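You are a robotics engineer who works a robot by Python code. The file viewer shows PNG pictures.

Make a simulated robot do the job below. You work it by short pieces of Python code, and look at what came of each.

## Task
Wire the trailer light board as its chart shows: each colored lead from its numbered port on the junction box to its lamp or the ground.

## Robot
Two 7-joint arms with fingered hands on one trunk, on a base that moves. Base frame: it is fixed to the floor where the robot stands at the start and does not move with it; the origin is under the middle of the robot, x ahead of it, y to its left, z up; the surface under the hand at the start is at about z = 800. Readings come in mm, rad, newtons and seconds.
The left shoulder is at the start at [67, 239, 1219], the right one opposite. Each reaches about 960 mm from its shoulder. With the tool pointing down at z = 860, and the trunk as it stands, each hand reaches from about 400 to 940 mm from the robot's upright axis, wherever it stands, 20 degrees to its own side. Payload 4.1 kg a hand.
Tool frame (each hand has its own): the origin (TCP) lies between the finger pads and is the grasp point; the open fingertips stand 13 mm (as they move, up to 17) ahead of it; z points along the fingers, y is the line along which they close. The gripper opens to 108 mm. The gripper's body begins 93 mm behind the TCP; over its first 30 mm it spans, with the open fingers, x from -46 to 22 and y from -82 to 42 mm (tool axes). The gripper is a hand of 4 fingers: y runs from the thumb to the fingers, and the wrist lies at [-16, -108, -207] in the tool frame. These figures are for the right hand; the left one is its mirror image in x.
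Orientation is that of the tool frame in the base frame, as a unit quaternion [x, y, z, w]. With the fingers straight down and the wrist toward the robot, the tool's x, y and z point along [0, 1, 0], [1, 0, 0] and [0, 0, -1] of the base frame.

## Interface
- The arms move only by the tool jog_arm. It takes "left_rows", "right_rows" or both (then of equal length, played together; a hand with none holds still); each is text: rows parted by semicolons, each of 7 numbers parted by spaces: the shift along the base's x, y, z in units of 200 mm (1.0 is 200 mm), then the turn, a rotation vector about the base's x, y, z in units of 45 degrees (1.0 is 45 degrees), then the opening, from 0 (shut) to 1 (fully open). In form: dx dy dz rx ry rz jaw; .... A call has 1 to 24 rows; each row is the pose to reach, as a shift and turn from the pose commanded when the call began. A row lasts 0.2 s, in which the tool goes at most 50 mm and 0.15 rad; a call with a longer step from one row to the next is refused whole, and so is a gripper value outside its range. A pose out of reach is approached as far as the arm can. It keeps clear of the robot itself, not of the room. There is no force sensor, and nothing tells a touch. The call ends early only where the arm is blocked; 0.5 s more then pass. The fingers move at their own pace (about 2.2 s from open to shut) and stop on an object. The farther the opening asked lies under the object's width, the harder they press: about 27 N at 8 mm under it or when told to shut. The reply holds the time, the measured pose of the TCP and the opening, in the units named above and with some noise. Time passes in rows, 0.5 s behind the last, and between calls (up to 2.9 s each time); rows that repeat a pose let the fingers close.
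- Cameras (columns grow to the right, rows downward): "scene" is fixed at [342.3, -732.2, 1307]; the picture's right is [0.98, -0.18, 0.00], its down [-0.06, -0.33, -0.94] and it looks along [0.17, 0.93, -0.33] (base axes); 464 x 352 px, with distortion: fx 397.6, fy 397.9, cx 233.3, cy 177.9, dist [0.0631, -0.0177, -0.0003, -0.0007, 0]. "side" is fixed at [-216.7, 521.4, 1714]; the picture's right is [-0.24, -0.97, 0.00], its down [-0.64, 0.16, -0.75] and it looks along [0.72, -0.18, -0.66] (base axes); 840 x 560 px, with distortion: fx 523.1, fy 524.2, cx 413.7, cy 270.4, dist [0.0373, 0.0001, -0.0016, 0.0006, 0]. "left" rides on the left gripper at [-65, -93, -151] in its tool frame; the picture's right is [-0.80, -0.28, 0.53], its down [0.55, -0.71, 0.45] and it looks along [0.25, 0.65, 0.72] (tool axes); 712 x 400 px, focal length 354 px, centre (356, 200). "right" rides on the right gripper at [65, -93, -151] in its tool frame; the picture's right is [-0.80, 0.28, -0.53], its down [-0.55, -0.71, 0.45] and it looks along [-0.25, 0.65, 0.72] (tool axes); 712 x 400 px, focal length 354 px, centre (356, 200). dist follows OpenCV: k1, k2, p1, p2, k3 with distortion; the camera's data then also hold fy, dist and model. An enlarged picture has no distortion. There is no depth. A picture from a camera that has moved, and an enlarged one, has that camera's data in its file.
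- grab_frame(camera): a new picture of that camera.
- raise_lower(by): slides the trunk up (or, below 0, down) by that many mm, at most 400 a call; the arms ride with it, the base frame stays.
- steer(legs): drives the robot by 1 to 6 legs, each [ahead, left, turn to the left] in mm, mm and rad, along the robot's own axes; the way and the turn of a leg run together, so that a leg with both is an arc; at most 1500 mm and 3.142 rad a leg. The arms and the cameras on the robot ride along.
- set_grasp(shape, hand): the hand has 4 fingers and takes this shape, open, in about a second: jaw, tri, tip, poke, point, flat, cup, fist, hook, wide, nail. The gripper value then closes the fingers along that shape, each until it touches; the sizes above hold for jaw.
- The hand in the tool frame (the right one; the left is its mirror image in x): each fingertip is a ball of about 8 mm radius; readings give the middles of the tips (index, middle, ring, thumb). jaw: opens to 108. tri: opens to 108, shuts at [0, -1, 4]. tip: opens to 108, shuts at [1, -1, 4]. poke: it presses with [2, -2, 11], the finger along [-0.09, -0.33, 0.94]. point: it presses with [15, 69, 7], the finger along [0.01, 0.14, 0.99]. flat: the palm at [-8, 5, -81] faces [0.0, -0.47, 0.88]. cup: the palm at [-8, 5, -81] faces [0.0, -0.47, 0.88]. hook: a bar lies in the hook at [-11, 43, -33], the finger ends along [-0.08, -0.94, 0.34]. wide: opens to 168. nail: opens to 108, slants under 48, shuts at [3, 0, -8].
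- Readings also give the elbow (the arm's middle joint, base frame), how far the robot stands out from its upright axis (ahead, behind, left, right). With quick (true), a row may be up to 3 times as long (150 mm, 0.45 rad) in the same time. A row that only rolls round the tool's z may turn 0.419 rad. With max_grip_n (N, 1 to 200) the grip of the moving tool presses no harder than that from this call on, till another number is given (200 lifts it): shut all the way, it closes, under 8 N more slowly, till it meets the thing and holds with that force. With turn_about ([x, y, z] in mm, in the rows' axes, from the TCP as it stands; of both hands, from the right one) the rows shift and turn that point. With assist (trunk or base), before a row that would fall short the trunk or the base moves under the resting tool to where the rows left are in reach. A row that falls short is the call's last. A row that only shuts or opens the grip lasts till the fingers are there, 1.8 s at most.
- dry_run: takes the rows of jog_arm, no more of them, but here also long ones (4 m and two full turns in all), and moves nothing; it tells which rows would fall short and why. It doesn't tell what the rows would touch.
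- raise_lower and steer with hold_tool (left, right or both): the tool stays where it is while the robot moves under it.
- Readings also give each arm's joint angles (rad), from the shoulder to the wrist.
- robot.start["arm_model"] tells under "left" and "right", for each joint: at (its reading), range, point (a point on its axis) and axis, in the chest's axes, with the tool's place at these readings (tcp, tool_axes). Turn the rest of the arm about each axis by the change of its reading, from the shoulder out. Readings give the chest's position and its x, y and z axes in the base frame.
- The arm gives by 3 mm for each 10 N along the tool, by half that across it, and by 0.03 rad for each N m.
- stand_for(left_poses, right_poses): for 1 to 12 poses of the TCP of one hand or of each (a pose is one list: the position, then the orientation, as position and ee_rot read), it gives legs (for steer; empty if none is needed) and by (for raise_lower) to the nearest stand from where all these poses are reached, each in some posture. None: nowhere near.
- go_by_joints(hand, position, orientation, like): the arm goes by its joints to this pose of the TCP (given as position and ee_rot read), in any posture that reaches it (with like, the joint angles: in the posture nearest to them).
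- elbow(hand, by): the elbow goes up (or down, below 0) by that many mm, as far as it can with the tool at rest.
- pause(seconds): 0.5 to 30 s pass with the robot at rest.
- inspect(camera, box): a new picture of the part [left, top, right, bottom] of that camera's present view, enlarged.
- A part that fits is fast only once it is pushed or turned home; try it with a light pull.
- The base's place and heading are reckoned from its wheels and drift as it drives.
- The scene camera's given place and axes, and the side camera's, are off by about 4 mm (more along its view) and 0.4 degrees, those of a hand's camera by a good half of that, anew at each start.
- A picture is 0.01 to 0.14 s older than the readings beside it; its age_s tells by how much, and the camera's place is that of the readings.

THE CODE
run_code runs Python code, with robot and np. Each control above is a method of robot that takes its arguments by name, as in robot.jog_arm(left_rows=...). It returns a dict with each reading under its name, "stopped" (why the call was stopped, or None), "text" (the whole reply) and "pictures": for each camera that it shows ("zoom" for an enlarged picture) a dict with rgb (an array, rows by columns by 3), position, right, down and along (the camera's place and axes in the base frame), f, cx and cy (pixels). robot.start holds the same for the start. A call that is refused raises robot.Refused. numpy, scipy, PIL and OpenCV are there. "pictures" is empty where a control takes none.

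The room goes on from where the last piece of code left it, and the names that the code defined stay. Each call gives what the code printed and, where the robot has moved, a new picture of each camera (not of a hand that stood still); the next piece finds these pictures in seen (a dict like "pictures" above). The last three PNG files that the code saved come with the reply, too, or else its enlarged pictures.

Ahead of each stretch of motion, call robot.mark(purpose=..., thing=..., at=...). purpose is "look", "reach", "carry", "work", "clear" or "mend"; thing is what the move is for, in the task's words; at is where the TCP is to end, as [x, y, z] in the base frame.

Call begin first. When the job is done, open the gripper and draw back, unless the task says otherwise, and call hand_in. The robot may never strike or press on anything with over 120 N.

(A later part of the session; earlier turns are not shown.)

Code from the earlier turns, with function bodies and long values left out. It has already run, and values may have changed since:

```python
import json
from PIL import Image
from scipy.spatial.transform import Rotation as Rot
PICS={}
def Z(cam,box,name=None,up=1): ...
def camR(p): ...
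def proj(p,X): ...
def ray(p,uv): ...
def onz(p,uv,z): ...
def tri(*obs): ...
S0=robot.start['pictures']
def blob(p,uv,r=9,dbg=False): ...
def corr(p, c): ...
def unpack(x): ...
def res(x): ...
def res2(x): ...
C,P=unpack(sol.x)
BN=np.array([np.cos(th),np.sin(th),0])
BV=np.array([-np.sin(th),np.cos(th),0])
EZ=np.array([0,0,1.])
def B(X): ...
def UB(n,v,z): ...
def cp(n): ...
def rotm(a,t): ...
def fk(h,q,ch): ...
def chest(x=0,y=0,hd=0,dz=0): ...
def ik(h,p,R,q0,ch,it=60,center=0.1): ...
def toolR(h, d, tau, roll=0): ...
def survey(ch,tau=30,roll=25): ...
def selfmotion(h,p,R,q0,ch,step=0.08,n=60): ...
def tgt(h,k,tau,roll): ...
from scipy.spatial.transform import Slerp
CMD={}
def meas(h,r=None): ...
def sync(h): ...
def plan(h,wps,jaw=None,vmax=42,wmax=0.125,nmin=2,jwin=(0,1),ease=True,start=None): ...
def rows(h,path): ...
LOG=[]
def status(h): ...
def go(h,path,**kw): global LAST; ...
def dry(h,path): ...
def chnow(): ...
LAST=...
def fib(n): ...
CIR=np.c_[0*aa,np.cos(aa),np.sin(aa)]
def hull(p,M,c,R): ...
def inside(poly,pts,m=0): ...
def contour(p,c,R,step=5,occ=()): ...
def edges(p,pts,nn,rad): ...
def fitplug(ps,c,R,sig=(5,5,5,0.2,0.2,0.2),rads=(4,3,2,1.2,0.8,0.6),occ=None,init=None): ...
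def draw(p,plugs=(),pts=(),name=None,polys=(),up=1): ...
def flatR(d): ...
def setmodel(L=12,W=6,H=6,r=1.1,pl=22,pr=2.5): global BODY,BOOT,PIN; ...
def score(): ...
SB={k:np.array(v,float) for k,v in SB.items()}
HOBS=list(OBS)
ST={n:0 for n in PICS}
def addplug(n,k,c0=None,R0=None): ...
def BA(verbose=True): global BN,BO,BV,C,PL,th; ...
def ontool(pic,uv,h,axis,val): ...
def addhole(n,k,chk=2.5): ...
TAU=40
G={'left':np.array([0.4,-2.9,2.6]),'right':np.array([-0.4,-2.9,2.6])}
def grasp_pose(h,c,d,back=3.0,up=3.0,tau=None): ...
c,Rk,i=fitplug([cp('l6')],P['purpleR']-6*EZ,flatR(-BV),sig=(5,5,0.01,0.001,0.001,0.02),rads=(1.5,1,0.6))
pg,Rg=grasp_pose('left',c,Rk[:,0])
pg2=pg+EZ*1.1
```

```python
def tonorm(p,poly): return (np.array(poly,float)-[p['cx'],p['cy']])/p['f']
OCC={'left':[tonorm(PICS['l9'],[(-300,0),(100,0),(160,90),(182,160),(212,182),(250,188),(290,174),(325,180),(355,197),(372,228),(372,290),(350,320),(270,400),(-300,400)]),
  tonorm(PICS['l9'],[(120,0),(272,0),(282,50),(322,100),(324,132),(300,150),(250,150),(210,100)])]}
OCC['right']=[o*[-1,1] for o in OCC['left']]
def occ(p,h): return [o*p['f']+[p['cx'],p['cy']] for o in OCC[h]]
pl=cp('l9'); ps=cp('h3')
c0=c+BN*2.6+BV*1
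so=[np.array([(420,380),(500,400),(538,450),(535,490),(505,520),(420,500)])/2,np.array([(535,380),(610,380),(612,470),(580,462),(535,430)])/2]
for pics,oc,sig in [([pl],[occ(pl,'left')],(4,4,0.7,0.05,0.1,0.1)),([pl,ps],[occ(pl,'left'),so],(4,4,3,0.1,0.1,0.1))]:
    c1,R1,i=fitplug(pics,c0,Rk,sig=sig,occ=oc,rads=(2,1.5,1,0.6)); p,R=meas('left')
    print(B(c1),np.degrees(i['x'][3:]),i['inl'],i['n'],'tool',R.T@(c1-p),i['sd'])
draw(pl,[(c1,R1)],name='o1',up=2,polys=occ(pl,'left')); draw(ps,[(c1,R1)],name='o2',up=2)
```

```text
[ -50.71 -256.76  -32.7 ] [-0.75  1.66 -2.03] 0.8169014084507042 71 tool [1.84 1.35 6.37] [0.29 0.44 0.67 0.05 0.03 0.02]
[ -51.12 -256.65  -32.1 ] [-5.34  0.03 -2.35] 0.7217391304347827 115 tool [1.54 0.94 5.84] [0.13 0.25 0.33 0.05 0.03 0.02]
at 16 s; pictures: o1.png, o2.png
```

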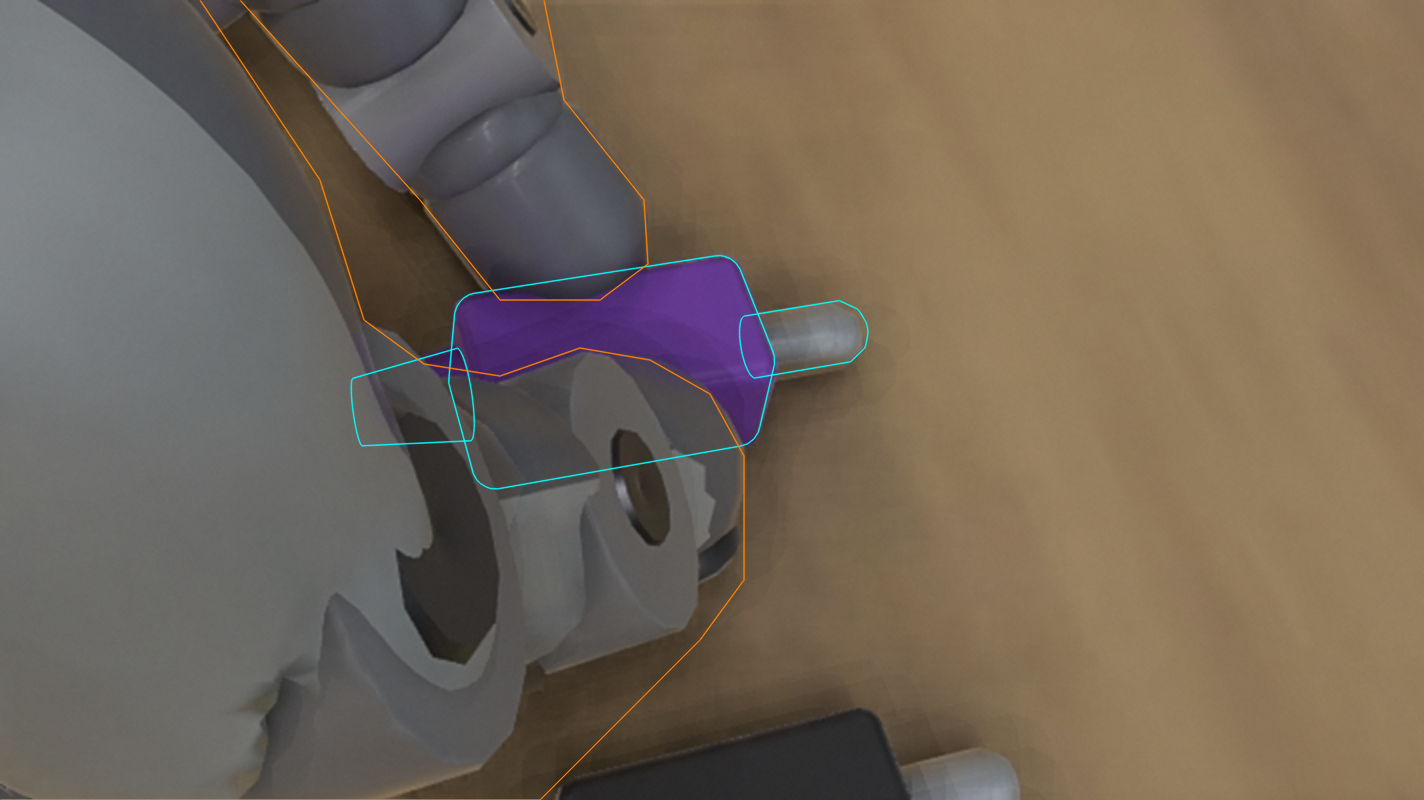

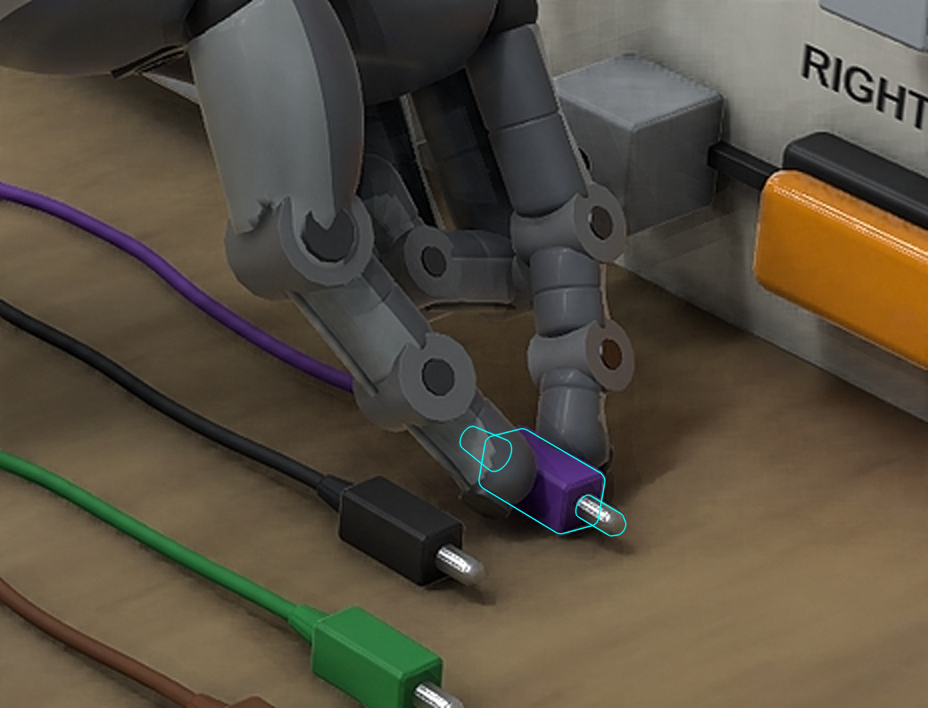

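```python
PL=21.7; setmodel(r=1.9,pl=PL)
HOLD={}
def sethold(h,c,Rw):
    p,R=meas(h); HOLD[h]=(R.T@(c-p),R.T@Rw)
def held(h,pose=None):
    p,R=pose or meas(h); return p+R@HOLD[h][0],R@HOLD[h][1]
def align(a,b):
    ax=np.cross(a,b); s=np.linalg.norm(ax); return Rot.from_rotvec(ax/(s+1e-12)*np.arctan2(s,a@b)).as_matrix()
def ins_pose(h,hole,gap,roll):
    R=toolR(h,BN,TAU,roll); R=align(R@HOLD[h][1][:,0],BN)@R
    return hole-BN*(gap+PL)-R@HOLD[h][0],R
def slerp(R0,R1,a): return Slerp([0,1],Rot.from_matrix([R0,R1]))(a).as_matrix()
sethold('left',c1,R1@Rot.from_rotvec([0.05,0,0]).as_matrix())
G={'left':np.array([-1.0,0.5,2.4]),'right':np.array([1.0,0.5,2.4])}
pi_,Ri=ins_pose('left',P['p3'],8,10); p0,R0=CMD['left']
path=plan('left',[(p0+EZ*30-BN*4+BV*6,R0),(UB(-85,-130,55),slerp(R0,Ri,0.4)),(UB(-68,30,25),slerp(R0,Ri,0.93)),(pi_,Ri)],vmax=36)
print(len(path)); dry('left',path)
q=np.array(LAST['left_joint angles'])
for p,R,j in path[::3]+path[-1:]:
    q,err,mg,pts=ik('left',p,R,q,chnow(),it=10,center=0); print(B(p).round(0),q,round(err),B(pts[3]).round(0))
```

```text
17
every row is in reach
left fingertips at the last pose, as now bent (base frame): [[640.0, 360.0, 841.0], [600.0, 333.0, 885.0], [584.0, 322.0, 881.0], [649.0, 339.0, 846.0]]
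[ -53. -251.  -11.] [ 0.61  0.43 -0.98  1.33  0.03 -0.68  1.92] 0 [-331.  184.  181.]
[ -74. -196.   41.] [ 0.5   0.48 -0.88  1.65 -0.08 -1.04  2.06] 0 [-354.  226.  165.]
[ -85. -137.   55.] [ 0.39  0.43 -0.79  1.77 -0.24 -1.36  2.24] 0 [-391.  229.  140.]
[-83. -73.  51.] [ 0.33  0.37 -0.7   1.78 -0.34 -1.58  2.41] 0 [-418.  221.  123.]
[-76.  -8.  37.] [ 0.3   0.31 -0.59  1.72 -0.4  -1.75  2.56] 0 [-433.  208.  114.]
[-40.  55.  10.] [ 0.33  0.29 -0.47  1.54 -0.38 -1.76  2.7 ] 0 [-423.  199.  118.]
[-32.  60.   6.] [ 0.34  0.29 -0.46  1.51 -0.37 -1.75  2.71] 0 [-418.  197.  120.]
at 16 s; pictures: scene, side
```

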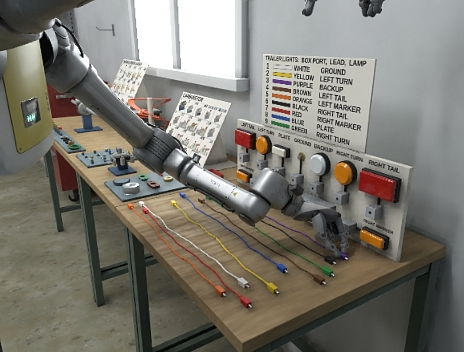

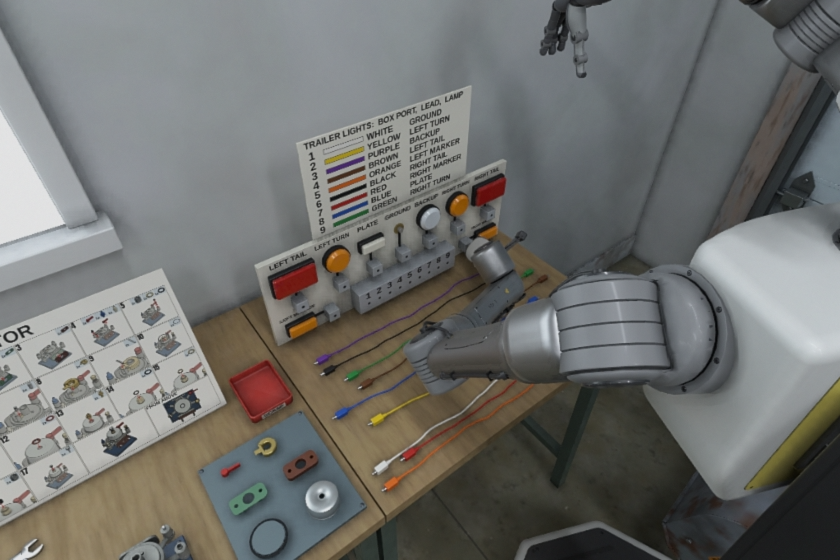

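```python
robot.mark(purpose="carry",thing="purple lead to port 3",at=[float(x) for x in pi_])
go('left',path)
HB={'left':[300,225,460,345],'right':[252,225,412,345]}
def zat(cam,X,half,name,up=1):
    p=robot.grab_frame(camera=cam)['pictures'][cam]; p['cam']=cam; u,v=proj(cp(p),X)[0]; H,W=p['rgb'].shape[:2]
    hw=half*p['f']/((X-p['position'])@p['along']); hh=hw*H/W
    u=np.clip(u,hw,W-hw); v=np.clip(v,hh,H-hh)
    return Z(cam,[u-hw,v-hh,u+hw,v+hh],name,up)
Z('left',HB['left'],'a'); zat('scene',P['p3'],90,'b',2); 
draw(cp('a'),[held('left')],pts=[P['p3']],name='o1',up=2); draw(cp('b'),[held('left')],pts=[P['p3']],name='o2',up=2)
```

```text
left B [-33.71  59.74   5.16] err [-1.47 -0.19 -0.4 ] rot err [ 0.13 -0.04 -0.16] w 13.0 q [ 0.31  0.22 -0.36  1.51 -0.48 -1.71  2.63] elbow [-439.  179.  110.] chest z 1298.8
  tips [-1.3, 10.1, 2.8] [-0.9, -11.2, 2.2] clock 19.9
at 20 s; pictures: scene, left, side, b.png, o1.png, o2.png
```

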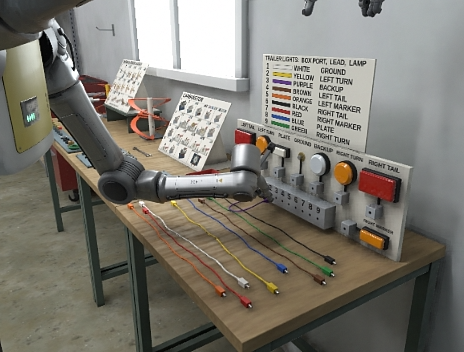

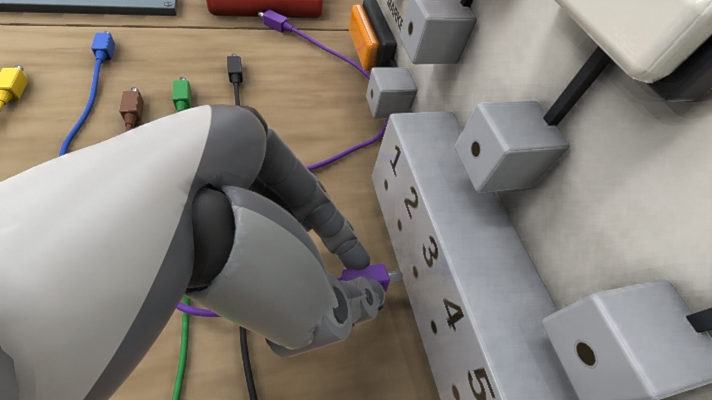

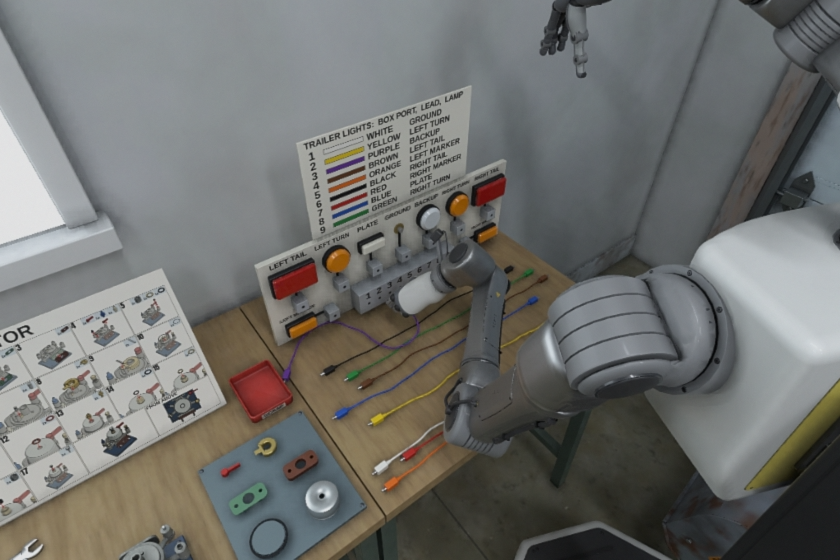

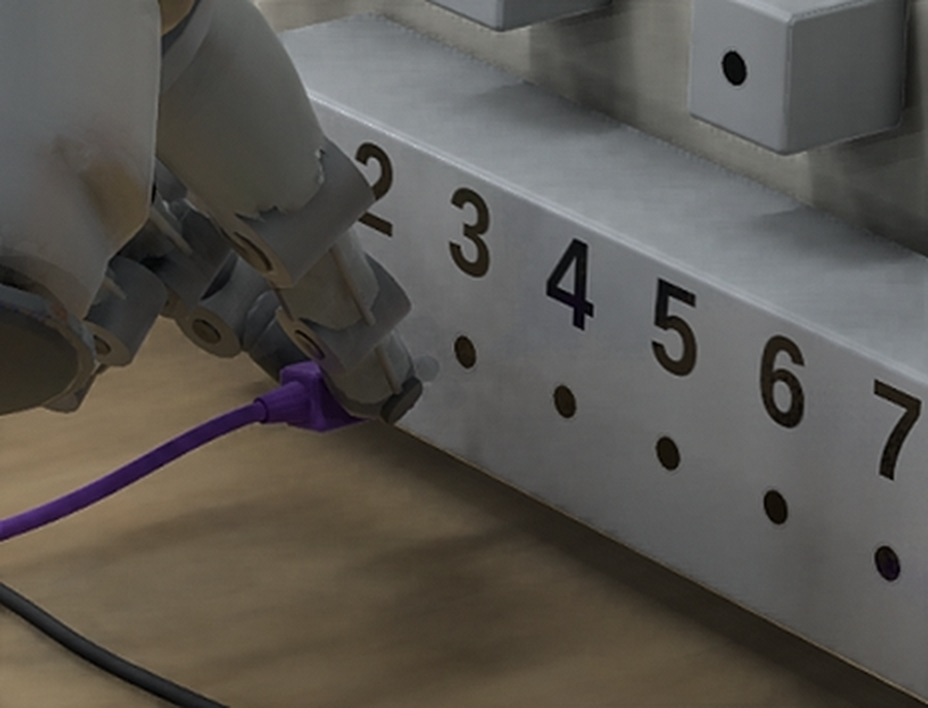

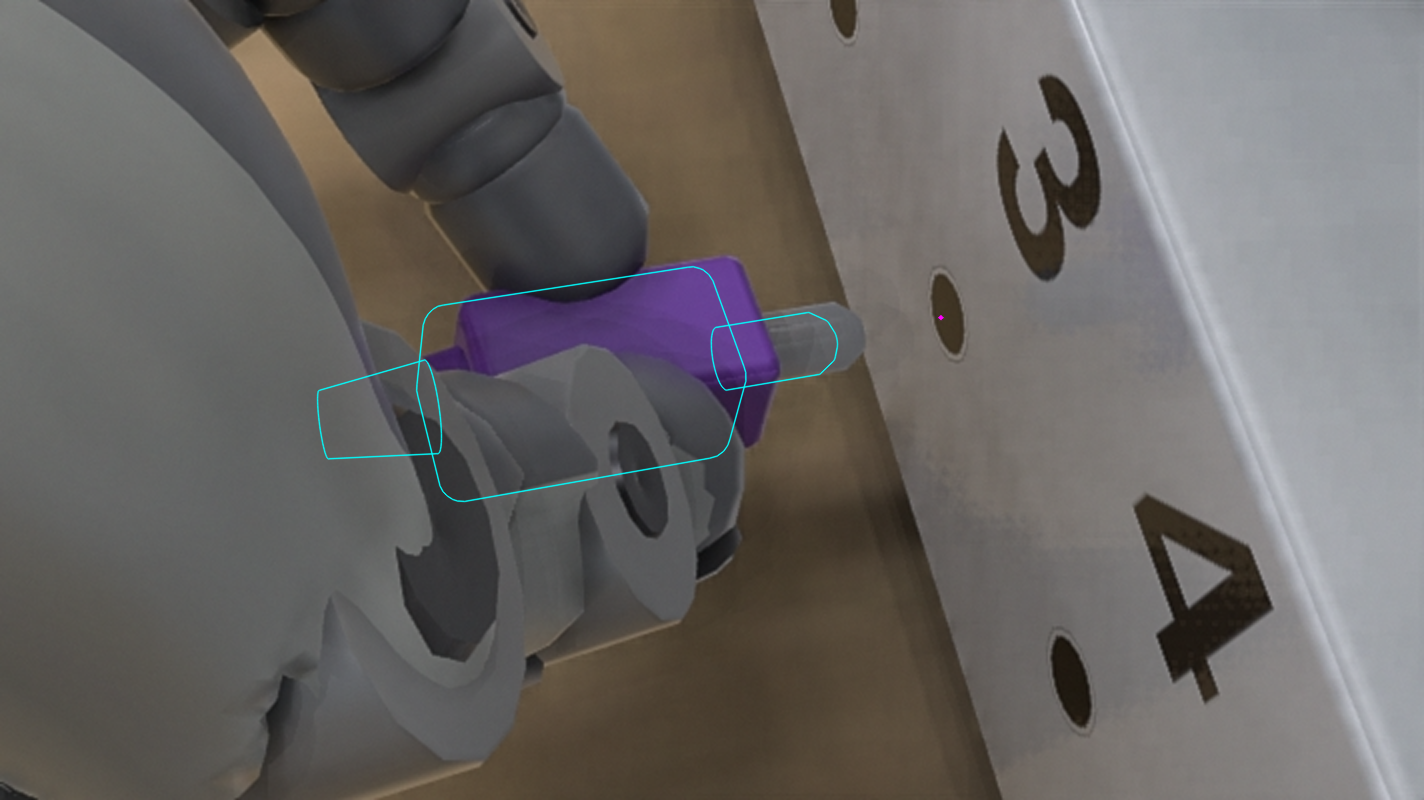

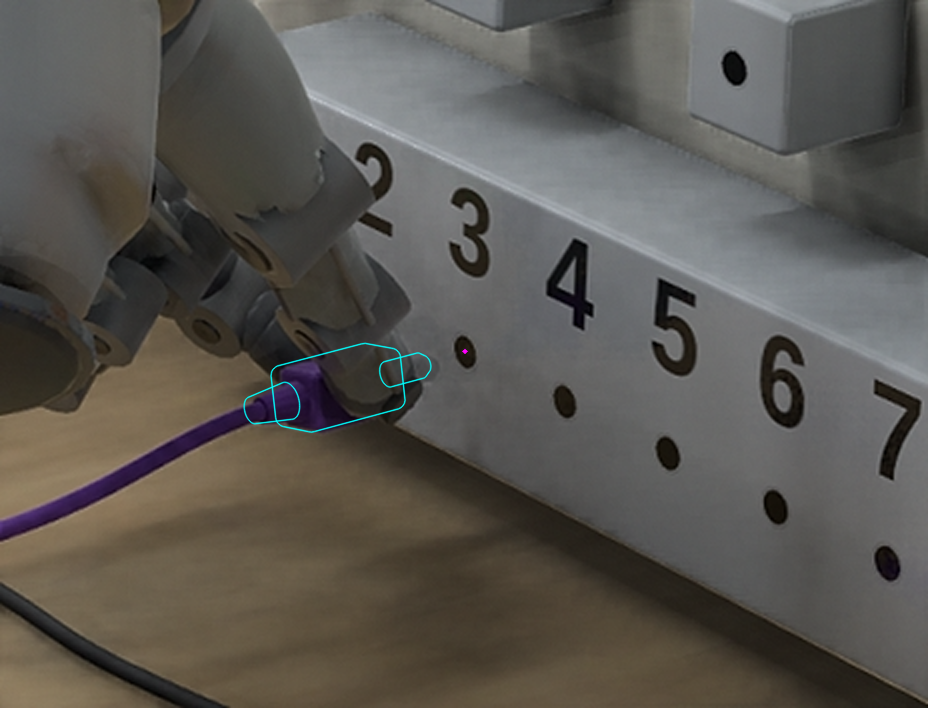

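```python
r=robot.grab_frame(camera='left'); print(r.keys()); print(r['text'])
```

```text
dict_keys(['stopped', 'text', 'taken', 'pictures'])
taken
at 20 s; pictures: none, as the robot has not moved
```

```python
CT={}
for h in('left','right'):
    p,R=meas(h,robot.start); pc=S0[h]; CT[h]=(R.T@(pc['position']-p),R.T@camR(pc).T); print(h,CT[h][0],CT[h][1].T.round(4).tolist())
def toolof(pic):
    h=pic['cam']; R=camR(pic).T@CT[h][1].T; return pic['position']-R@CT[h][0],R
for i in range(3):
    q=Z('left',HB['left']); p,R=toolof(q); print(B(p),np.degrees(Rot.from_matrix(R@CMD['left'][1].T).as_rotvec()))
print(B(toolof(PICS['l9'])[0]),B(CMD['left'][0]))
Z('left',[370,130,510,260],'l10'); Z('left',[400,290,620,400],'l11'); Z('left',[340,0,460,120],'l12'); Z('left',HB['left'],'l13')
for n in('l10','l11','l12','l13'): ST[n]=3
for n,ks in [('l10',['PLATE','p1','p2']),('l11',['GND','p4']),('l12',['LMARK','LTAIL']),('l13',['p3'])]:
    for k in ks: addhole(n,k)
BA()
Image.fromarray(np.vstack([np.hstack([draw(cp(n),pts=[P[k] for k in SB]) for n in ns]) for ns in(('l10','l11'),('l12','l13'))])).save('o1.png')
```

```text
left [ -62.    -95.23 -150.93] [[-0.7981, -0.2818, 0.5325], [0.5486, -0.7053, 0.449], [0.2491, 0.6504, 0.7176]]
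right [  62.71  -94.91 -149.78] [[-0.7952, 0.2849, -0.5352], [-0.5523, -0.7046, 0.4456], [-0.2502, 0.6499, 0.7176]]
[-31.34  62.87   6.15] [-0.1  -0.2  -0.24]
[-31.34  62.87   6.15] [-0.1  -0.2  -0.24]
[-31.34  62.87   6.15] [-0.1  -0.2  -0.24]
[ -50.25 -253.58  -24.29] [-32.23  59.92   5.56]
l10 PLATE off mm [ 0.64 -0.59]
l10 p1 off mm [ 0.61 -0.38]
l10 p2 off mm [ 0.58 -0.34]
l11 GND off mm [ 0.76 -0.24]
l11 p4 off mm [ 0.58 -0.21]
l12 LMARK off mm [-1.81 -0.67]
out l12 LTAIL
l13 p3 off mm [ 0.57 -0.3 ]
cost 57.0 317 BO [695.4  306.6  838.94] [0.38 0.35 0.71] 22.810054359366706
scene [ -1.6    3.39 -11.04] [ 0.02 -0.28  0.07] [1.31 1.09 0.77]
side [-0.44  3.2  -4.72] [ 0.06 -0.21  0.31] [1.54 1.37 0.95]
left [ 1.53 -2.51  2.4 ] [ 0.09 -0.   -0.04] [0.39 0.49 0.73]
right [ 0.73 -0.73 -0.76] [0.06 0.03 0.15] [0.78 0.92 0.9 ]
[[ 0.06  0.05  0.11 -0.35 -0.32 -1.14]
 [ 0.15 -0.09 -0.01  0.67  1.47  0.04]
 [-0.15 -0.16 -0.47  0.47 -0.77  0.11]
 [-0.01  0.14  0.23 -0.49  0.08  0.58]
 [-0.01 -0.18 -0.12  0.89 -0.55  1.15]
 [ 0.05  0.14  0.1  -0.59  0.68 -0.51]]
at 20 s; pictures: l12.png, l13.png, o1.png
```

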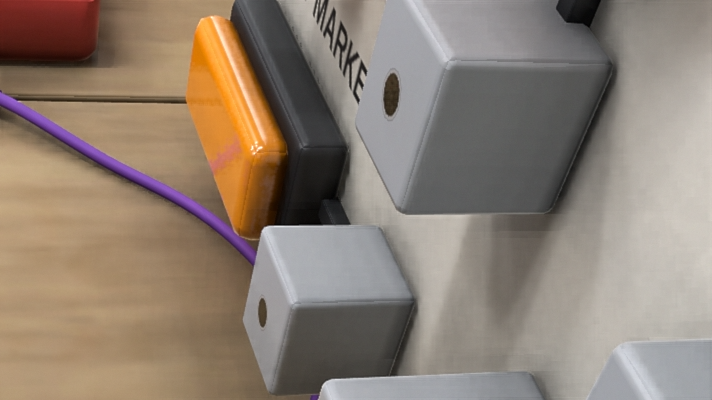

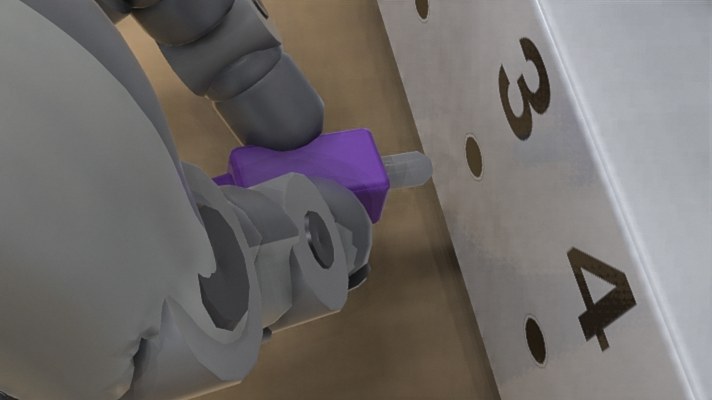

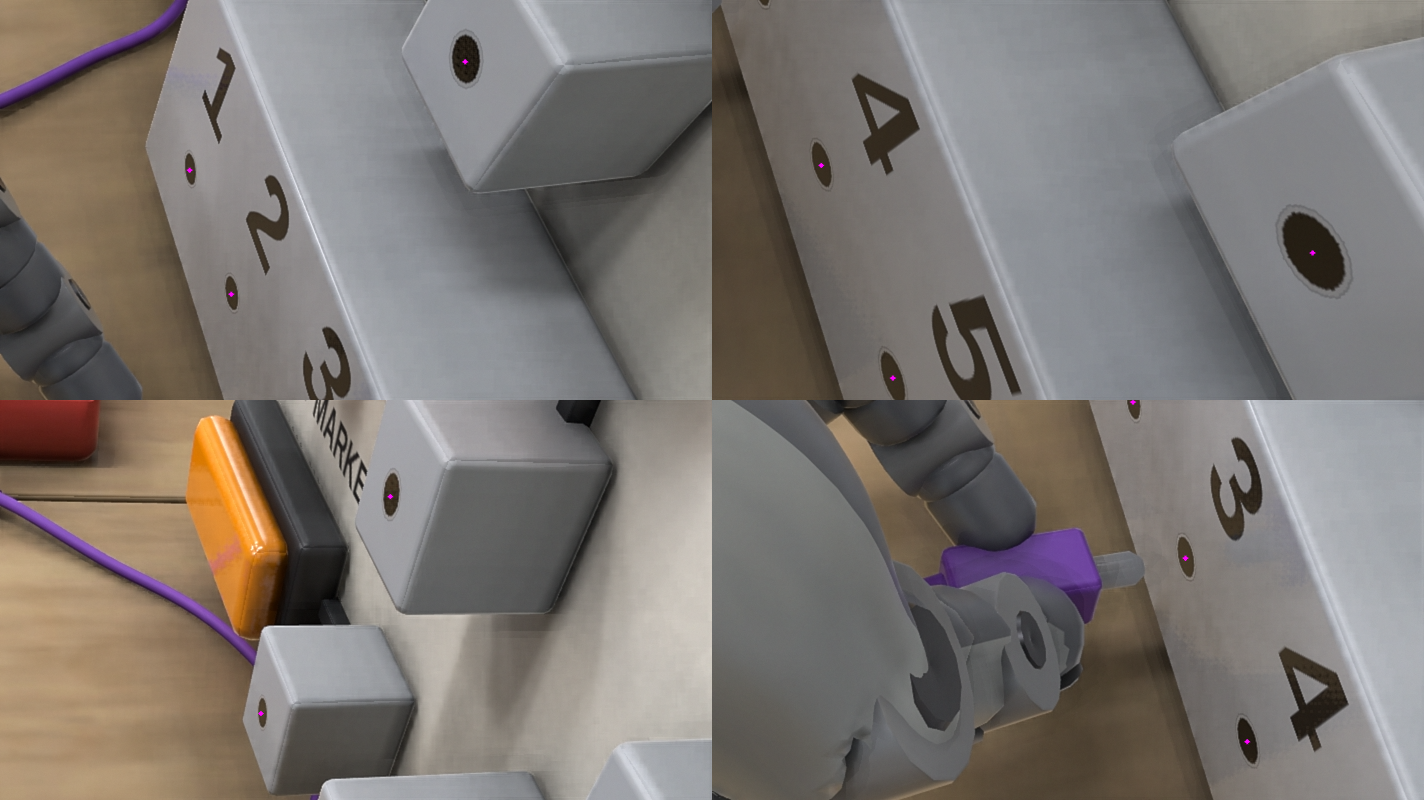

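```python
import re
def parse(t,h):
    p=np.array(json.loads(re.search(h+r'_position: (\[.*?\])',t).group(1))); q=json.loads(re.search(h+r'_ee_rot: (\[.*?\])',t).group(1)); return p,Rot.from_quat(q).as_matrix()
def ctof(pr,pc): p,R=pr; return R.T@(pc['position']-p), np.degrees(Rot.from_matrix(R.T@camR(pc).T@CT['left'][1].T).as_rotvec())
print(ctof((np.array([514.3,90.6,989.6]),Rot.from_quat([0.526,0.795,-0.166,0.251]).as_matrix()),PICS['l4']))
print(ctof(parse(LOG[0],'left'),PICS['l6']))
print(ctof(parse(LOG[2],'left'),PICS['l9']))
print(ctof(parse(LOG[3],'left'),PICS['l13']), ctof(parse(LOG[3],'left'),LAST['pictures']['left']) if LAST['pictures'] else None, ctof(CMD['left'],PICS['l13']))
print(ctof(parse(LOG[3],'left'),seen['left']) if 'left' in seen else seen.keys())
print(LOG[3])
```

```text
(array([ -62.83,  -93.39, -152.1 ]), array([ 0.11,  0.15, -0.13]))
(array([ -62.78,  -93.15, -150.38]), array([ 0.  ,  0.02, -0.05]))
(array([ -63.12,  -93.49, -153.  ]), array([0.01, 0.06, 0.1 ]))
(array([ -64.94,  -91.58, -150.98]), array([ 0.27, -0.04, -0.11])) None (array([ -63.06,  -91.76, -151.73]), array([ 0.3 , -0.1 ,  0.09]))
(array([ -64.94,  -91.58, -150.98]), array([ 0.27, -0.04, -0.11]))
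clock: 19.9
left_position: [641.0, 348.4, 844.1]
left_ee_rot: [-0.231, 0.908, -0.006, 0.348]
left_width: 13.0
left_shape: tip
left_fingertips: [[-1.3, 10.1, 2.8], [9.2, -3.4, -63.2], [27.4, -4.9, -70.7], [-0.9, -11.2, 2.2]]
left_joint angles: [0.314, 0.215, -0.365, 1.506, -0.476, -1.712, 2.627]
left_elbow: [221.6, 301.4, 949.4]
right_position: [674.1, 15.0, 1351.7]
right_ee_rot: [0.707, 0.707, -0.001, 0.0]
right_width: 107.5
right_shape: jaw
right_fingertips: [[9.3, 60.9, 3.3], [-10.3, 61.7, 4.4], [-27.8, 62.2, -0.3], [-7.8, -61.4, 1.3]]
right_joint angles: [1.784, 0.616, -0.942, 1.286, -1.967, 1.693, -2.176]
right_elbow: [452.7, -293.1, 1443.2]
left joints allow a turn about the tool's z of: [4.189, -1.222]
trunk travel left (down, up): [-805.0, 135.0]
robot x, y, heading: [0.4, 0.2, 0.001]
stands out: [756.0, 289.0, 386.0, 373.0]
chest position: [4.7, 0.6, 1298.8]
chest axes: [[1.0, 0.0, -0.0042], [0.0, 1.0, -0.0005], [0.0042, 0.0005, 1.0]]
at 20 s; pictures: none, as the robot has not moved
```

```python
CT['left']=(np.array([-63.1,-93.3,-151.6]),CT['left'][1]); CT['right']=(np.array([63.1,-93.3,-151.6]),CT['right'][1])
def sethold(h,c,Rw,pic):
    p,R=toolof(pic); HOLD[h]=(R.T@(c-p),R.T@Rw)
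def showhold(h):
    c,R=HOLD[h]; s=1 if h=='right' else -1; R0=toolR(h,[1,0,0],TAU)
    print(' hold: centre',R0@c,'tip',R0@(c+R[:,0]*PL),'rpy',np.degrees(Rot.from_matrix(R0@R).as_rotvec()))
c1,R1,i=fitplug([cp('l9'),cp('h3')],c0,Rk,sig=(4,4,1,0.04,0.1,0.1),occ=[occ(pl,'left'),so],rads=(2,1.5,1,0.6)); print(B(c1),i['inl']); sethold('left',c1,R1,PICS['l9']); showhold('left')
pl=cp('l13'); ps=cp('b')
so=[np.array([(250,300),(330,300),(410,330),(425,385),(400,425),(350,420),(320,372),(280,365)])/2]
for pics,oc in [([pl],[occ(pl,'left')]),([pl,ps],[occ(pl,'left'),so])]:
    c2,R2,i=fitplug(pics,*held('left',toolof(PICS['l13'])),sig=(1,0.5,0.7,0.04,0.1,0.05),occ=oc,rads=(2,1.5,1,0.6))
    print('tip',B(c2+R2[:,0]*PL)-SB['p3'],'axis',R2[:,0]@np.c_[BN,BV,EZ],i['x'],i['inl'],i['n'])
draw(pl,[(c2,R2)],pts=[P['p3']],name='o1',up=2); draw(ps,[(c2,R2)],pts=[P['p3']],name='o2',up=2)
```

```text
[ -51.3  -256.43  -32.06] 0.7142857142857143
 hold: centre [ 3.13  1.15 -6.55] tip [24.8   0.06 -6.12] rpy [-0.89 -1.13 -2.88]
tip [-6.83  0.53 -1.28] axis [ 1.   -0.01  0.  ] [ 0.28 -0.05  0.02 -0.01  0.02  0.01] 0.8611111111111112 72
tip [-6.81  0.6  -1.63] axis [ 1.   -0.   -0.01] [ 0.3  -0.03  0.03 -0.01  0.04  0.01] 0.8878504672897196 107
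at 20 s; pictures: o1.png, o2.png
```

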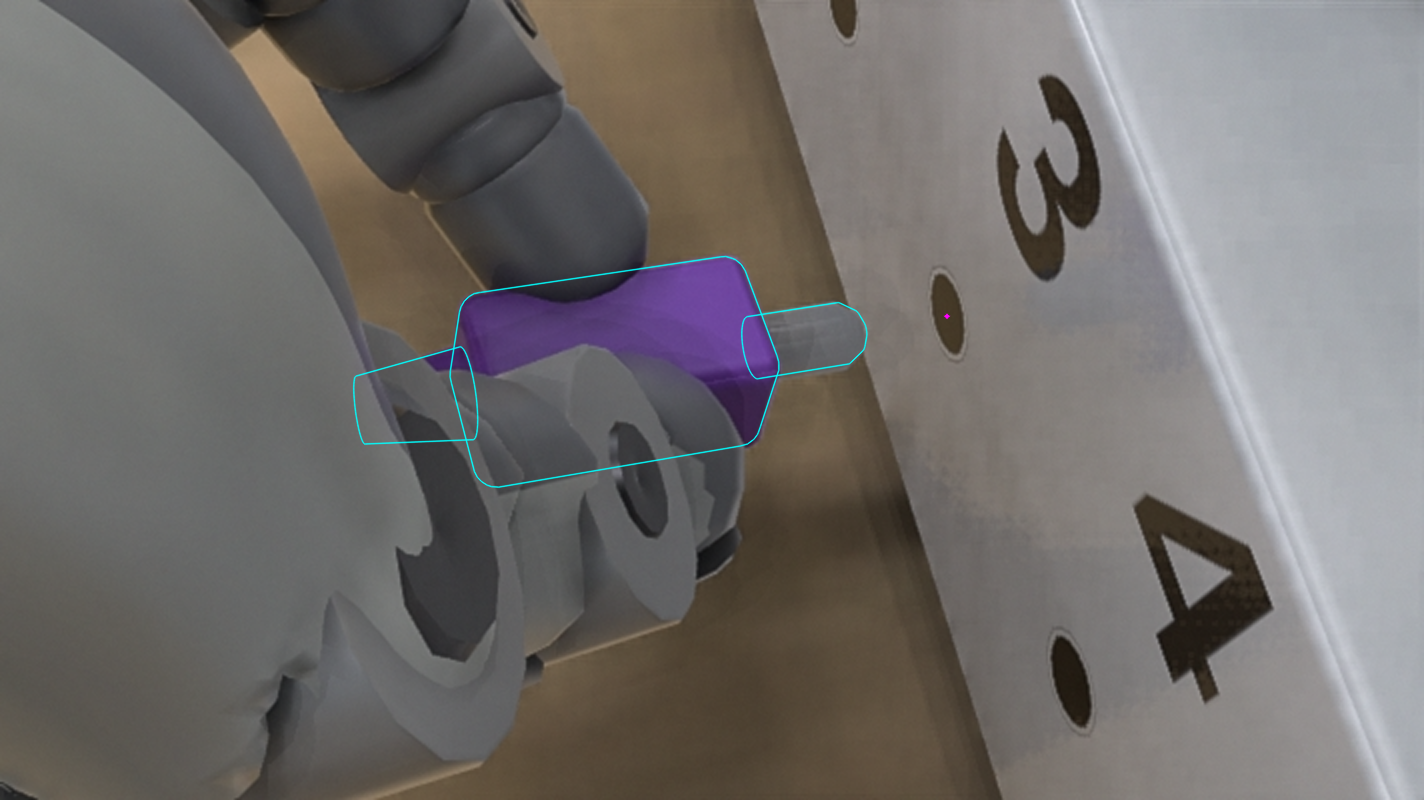

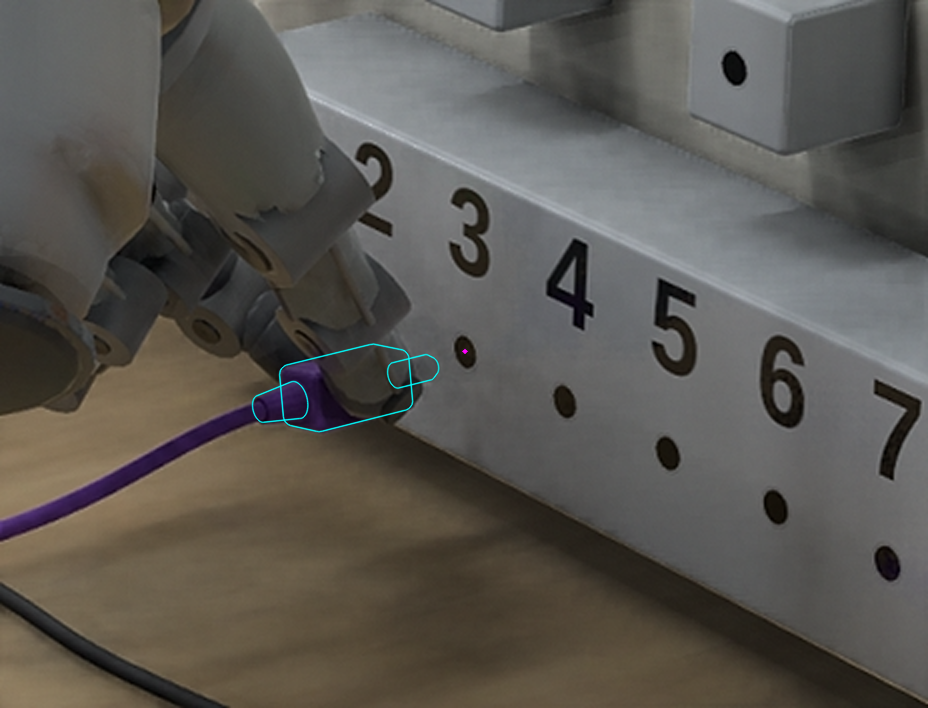

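```python
sethold('left',c2,R2,PICS['l13'])
p0,R0=CMD['left']; cor=-BV*0.6+EZ*1.6
robot.mark(purpose="work",thing="purple plug into port 3",at=[float(x) for x in p0+cor+BN*18])
go('left',[(p0+cor+BN*d,R0,0) for d in(2.5,5.5,8.5,11.5)])
def check(h,k,name='a',sig=(1.5,0.6,0.7,0.04,0.15,0.06),save=True,rads=(2,1.5,1,0.6)):
    Z(h,HB[h],name); pl=cp(name); 
    c,R=held(h,toolof(PICS[name])); oc=occ(pl,h)
    tipn=B(c+R[:,0]*PL)[0]-SB[k][0]
    if tipn>-1.5: oc=oc+[hull(pl,np.concatenate([[PL-tipn-2.5,0,0]+4*CIR,[PL+2,0,0]+4*CIR]),c,R)[0]]
    c2,R2,i=fitplug([pl],c,R,sig=sig,occ=[oc],rads=rads)
    tip=B(c2+R2[:,0]*PL)-SB[k]
    print('tip',tip,'axis',R2[:,0]@np.c_[BN,BV,EZ],'slip',i['x'][:3],np.degrees(i['x'][3:]),'inl',round(i['inl'],2),i['n'],'tool-cmd',B(toolof(PICS[name])[0])-B(CMD[h][0]))
    if save: draw(pl,[(c2,R2)],pts=[P[k]],name='o1',up=2)
    return c2,R2,tip
check('left','p3'); zat('scene',P['p3'],70,'b',2);
```

```text
left B [-22.51  58.93   7.66] err [-1.54 -0.27  0.5 ] rot err [ 0.09 -0.04 -0.05] w 13.1 q [ 0.34  0.22 -0.36  1.48 -0.47 -1.7   2.62] elbow [-426.  174.  114.] chest z 1298.8
  tips [-1.1, 10.7, 3.9] [-0.9, -11.2, 2.2] clock 21.2
tip [ 3.28  0.7  -1.2 ] axis [ 1.   -0.   -0.05] slip [-0.62  0.05 -0.01] [-0.24  2.07  0.35] inl 1.0 40 tool-cmd [-0.19  1.43 -0.57]
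at 21 s; pictures: scene, left, side, a.png, o1.png, b.png
```

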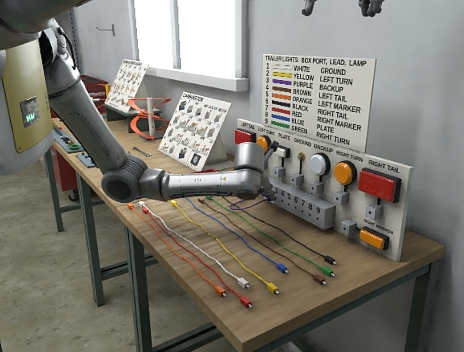

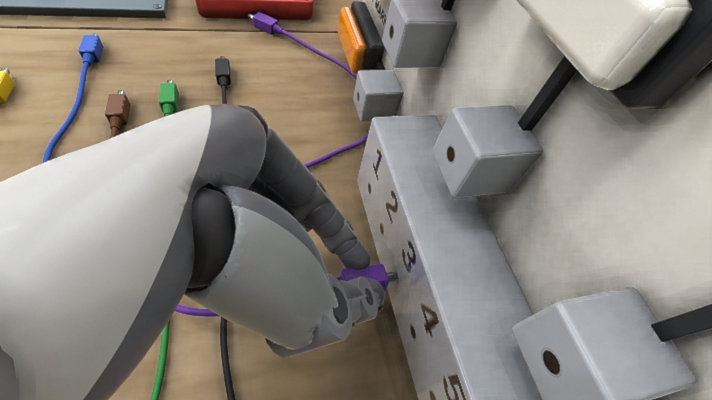

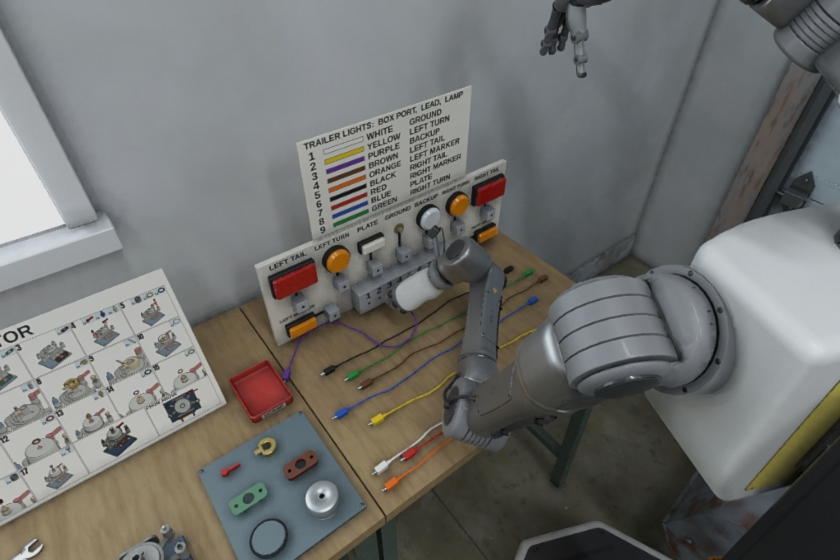

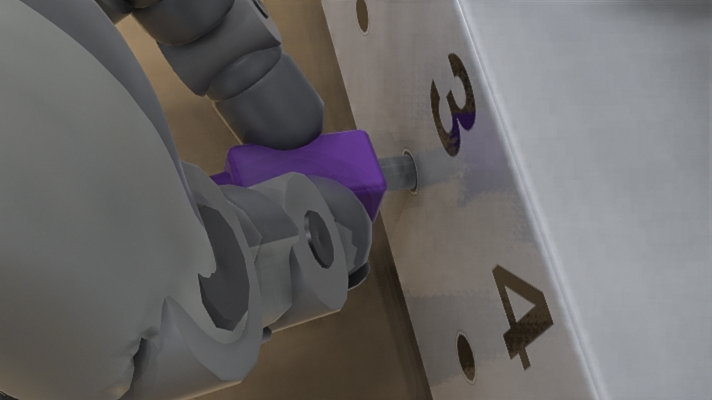

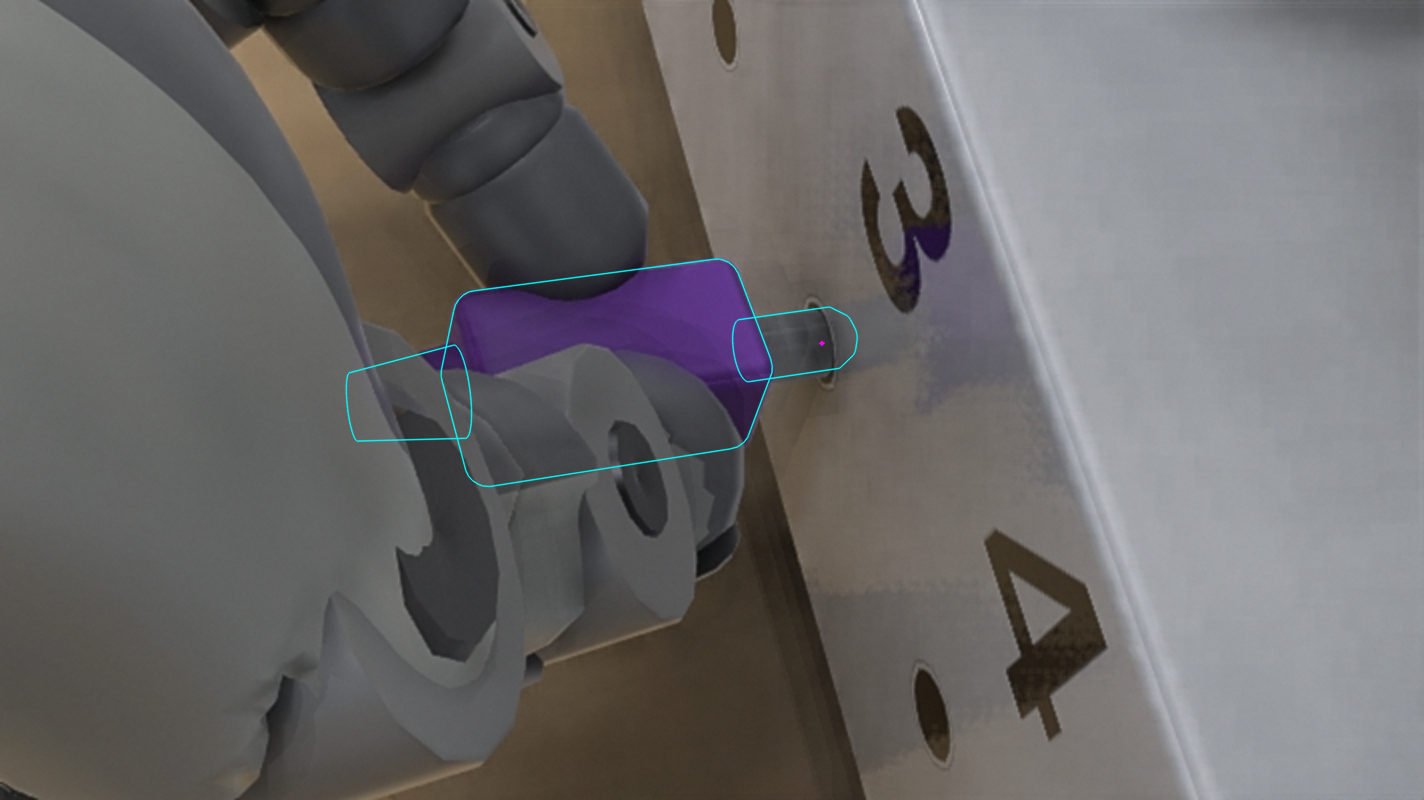

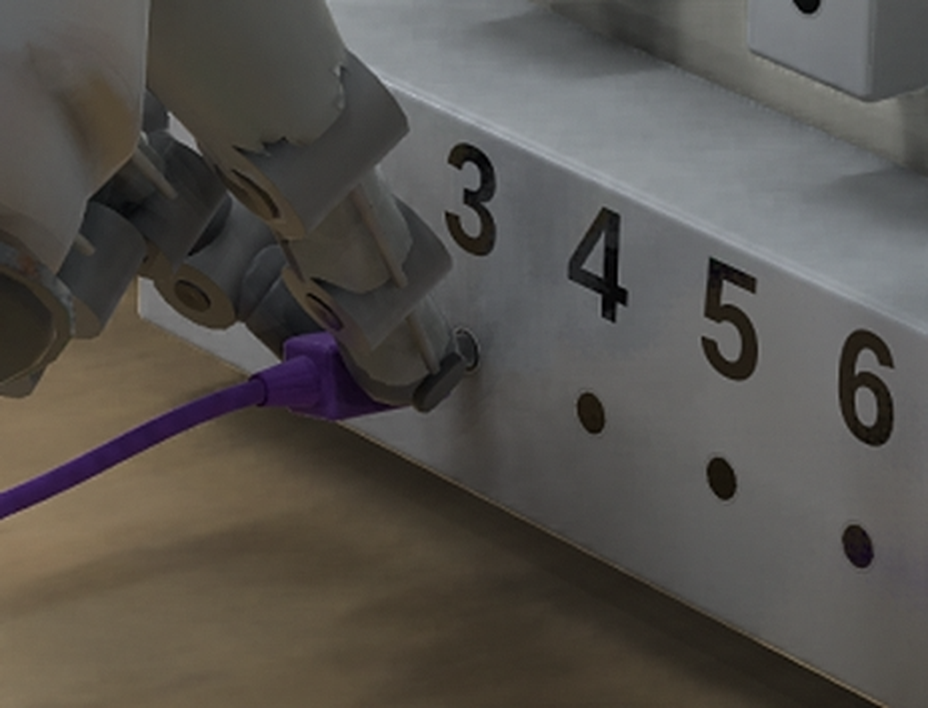

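```python
p0,R0=CMD['left']
go('left',[(p0+BN*d,R0,0) for d in(3,6,8.5)])
HOLD['left']=(HOLD['left'][0]-HOLD['left'][1][:,0]*1.0,HOLD['left'][1])
check('left','p3'); zat('scene',P['p3'],70,'b',2);
```

```text
left B [-17.86  59.69   7.56] err [-5.39  0.48  0.4 ] rot err [-0.01  0.21  0.02] w 13.5 q [ 0.35  0.22 -0.35  1.45 -0.46 -1.7   2.62] elbow [-424.  172.  117.] chest z 1299.4
  tips [-0.7, 10.3, 3.7] [-0.9, -11.2, 2.2] clock 22.3
tip [ 5.09  1.41 -1.03] axis [ 0.99 -0.03 -0.12] slip [-1.54  0.09 -0.03] [-0.23  6.01 -0.58] inl 1.0 29 tool-cmd [-4.8   2.7   1.06]
at 22 s; pictures: scene, left, side, a.png, o1.png, b.png
```

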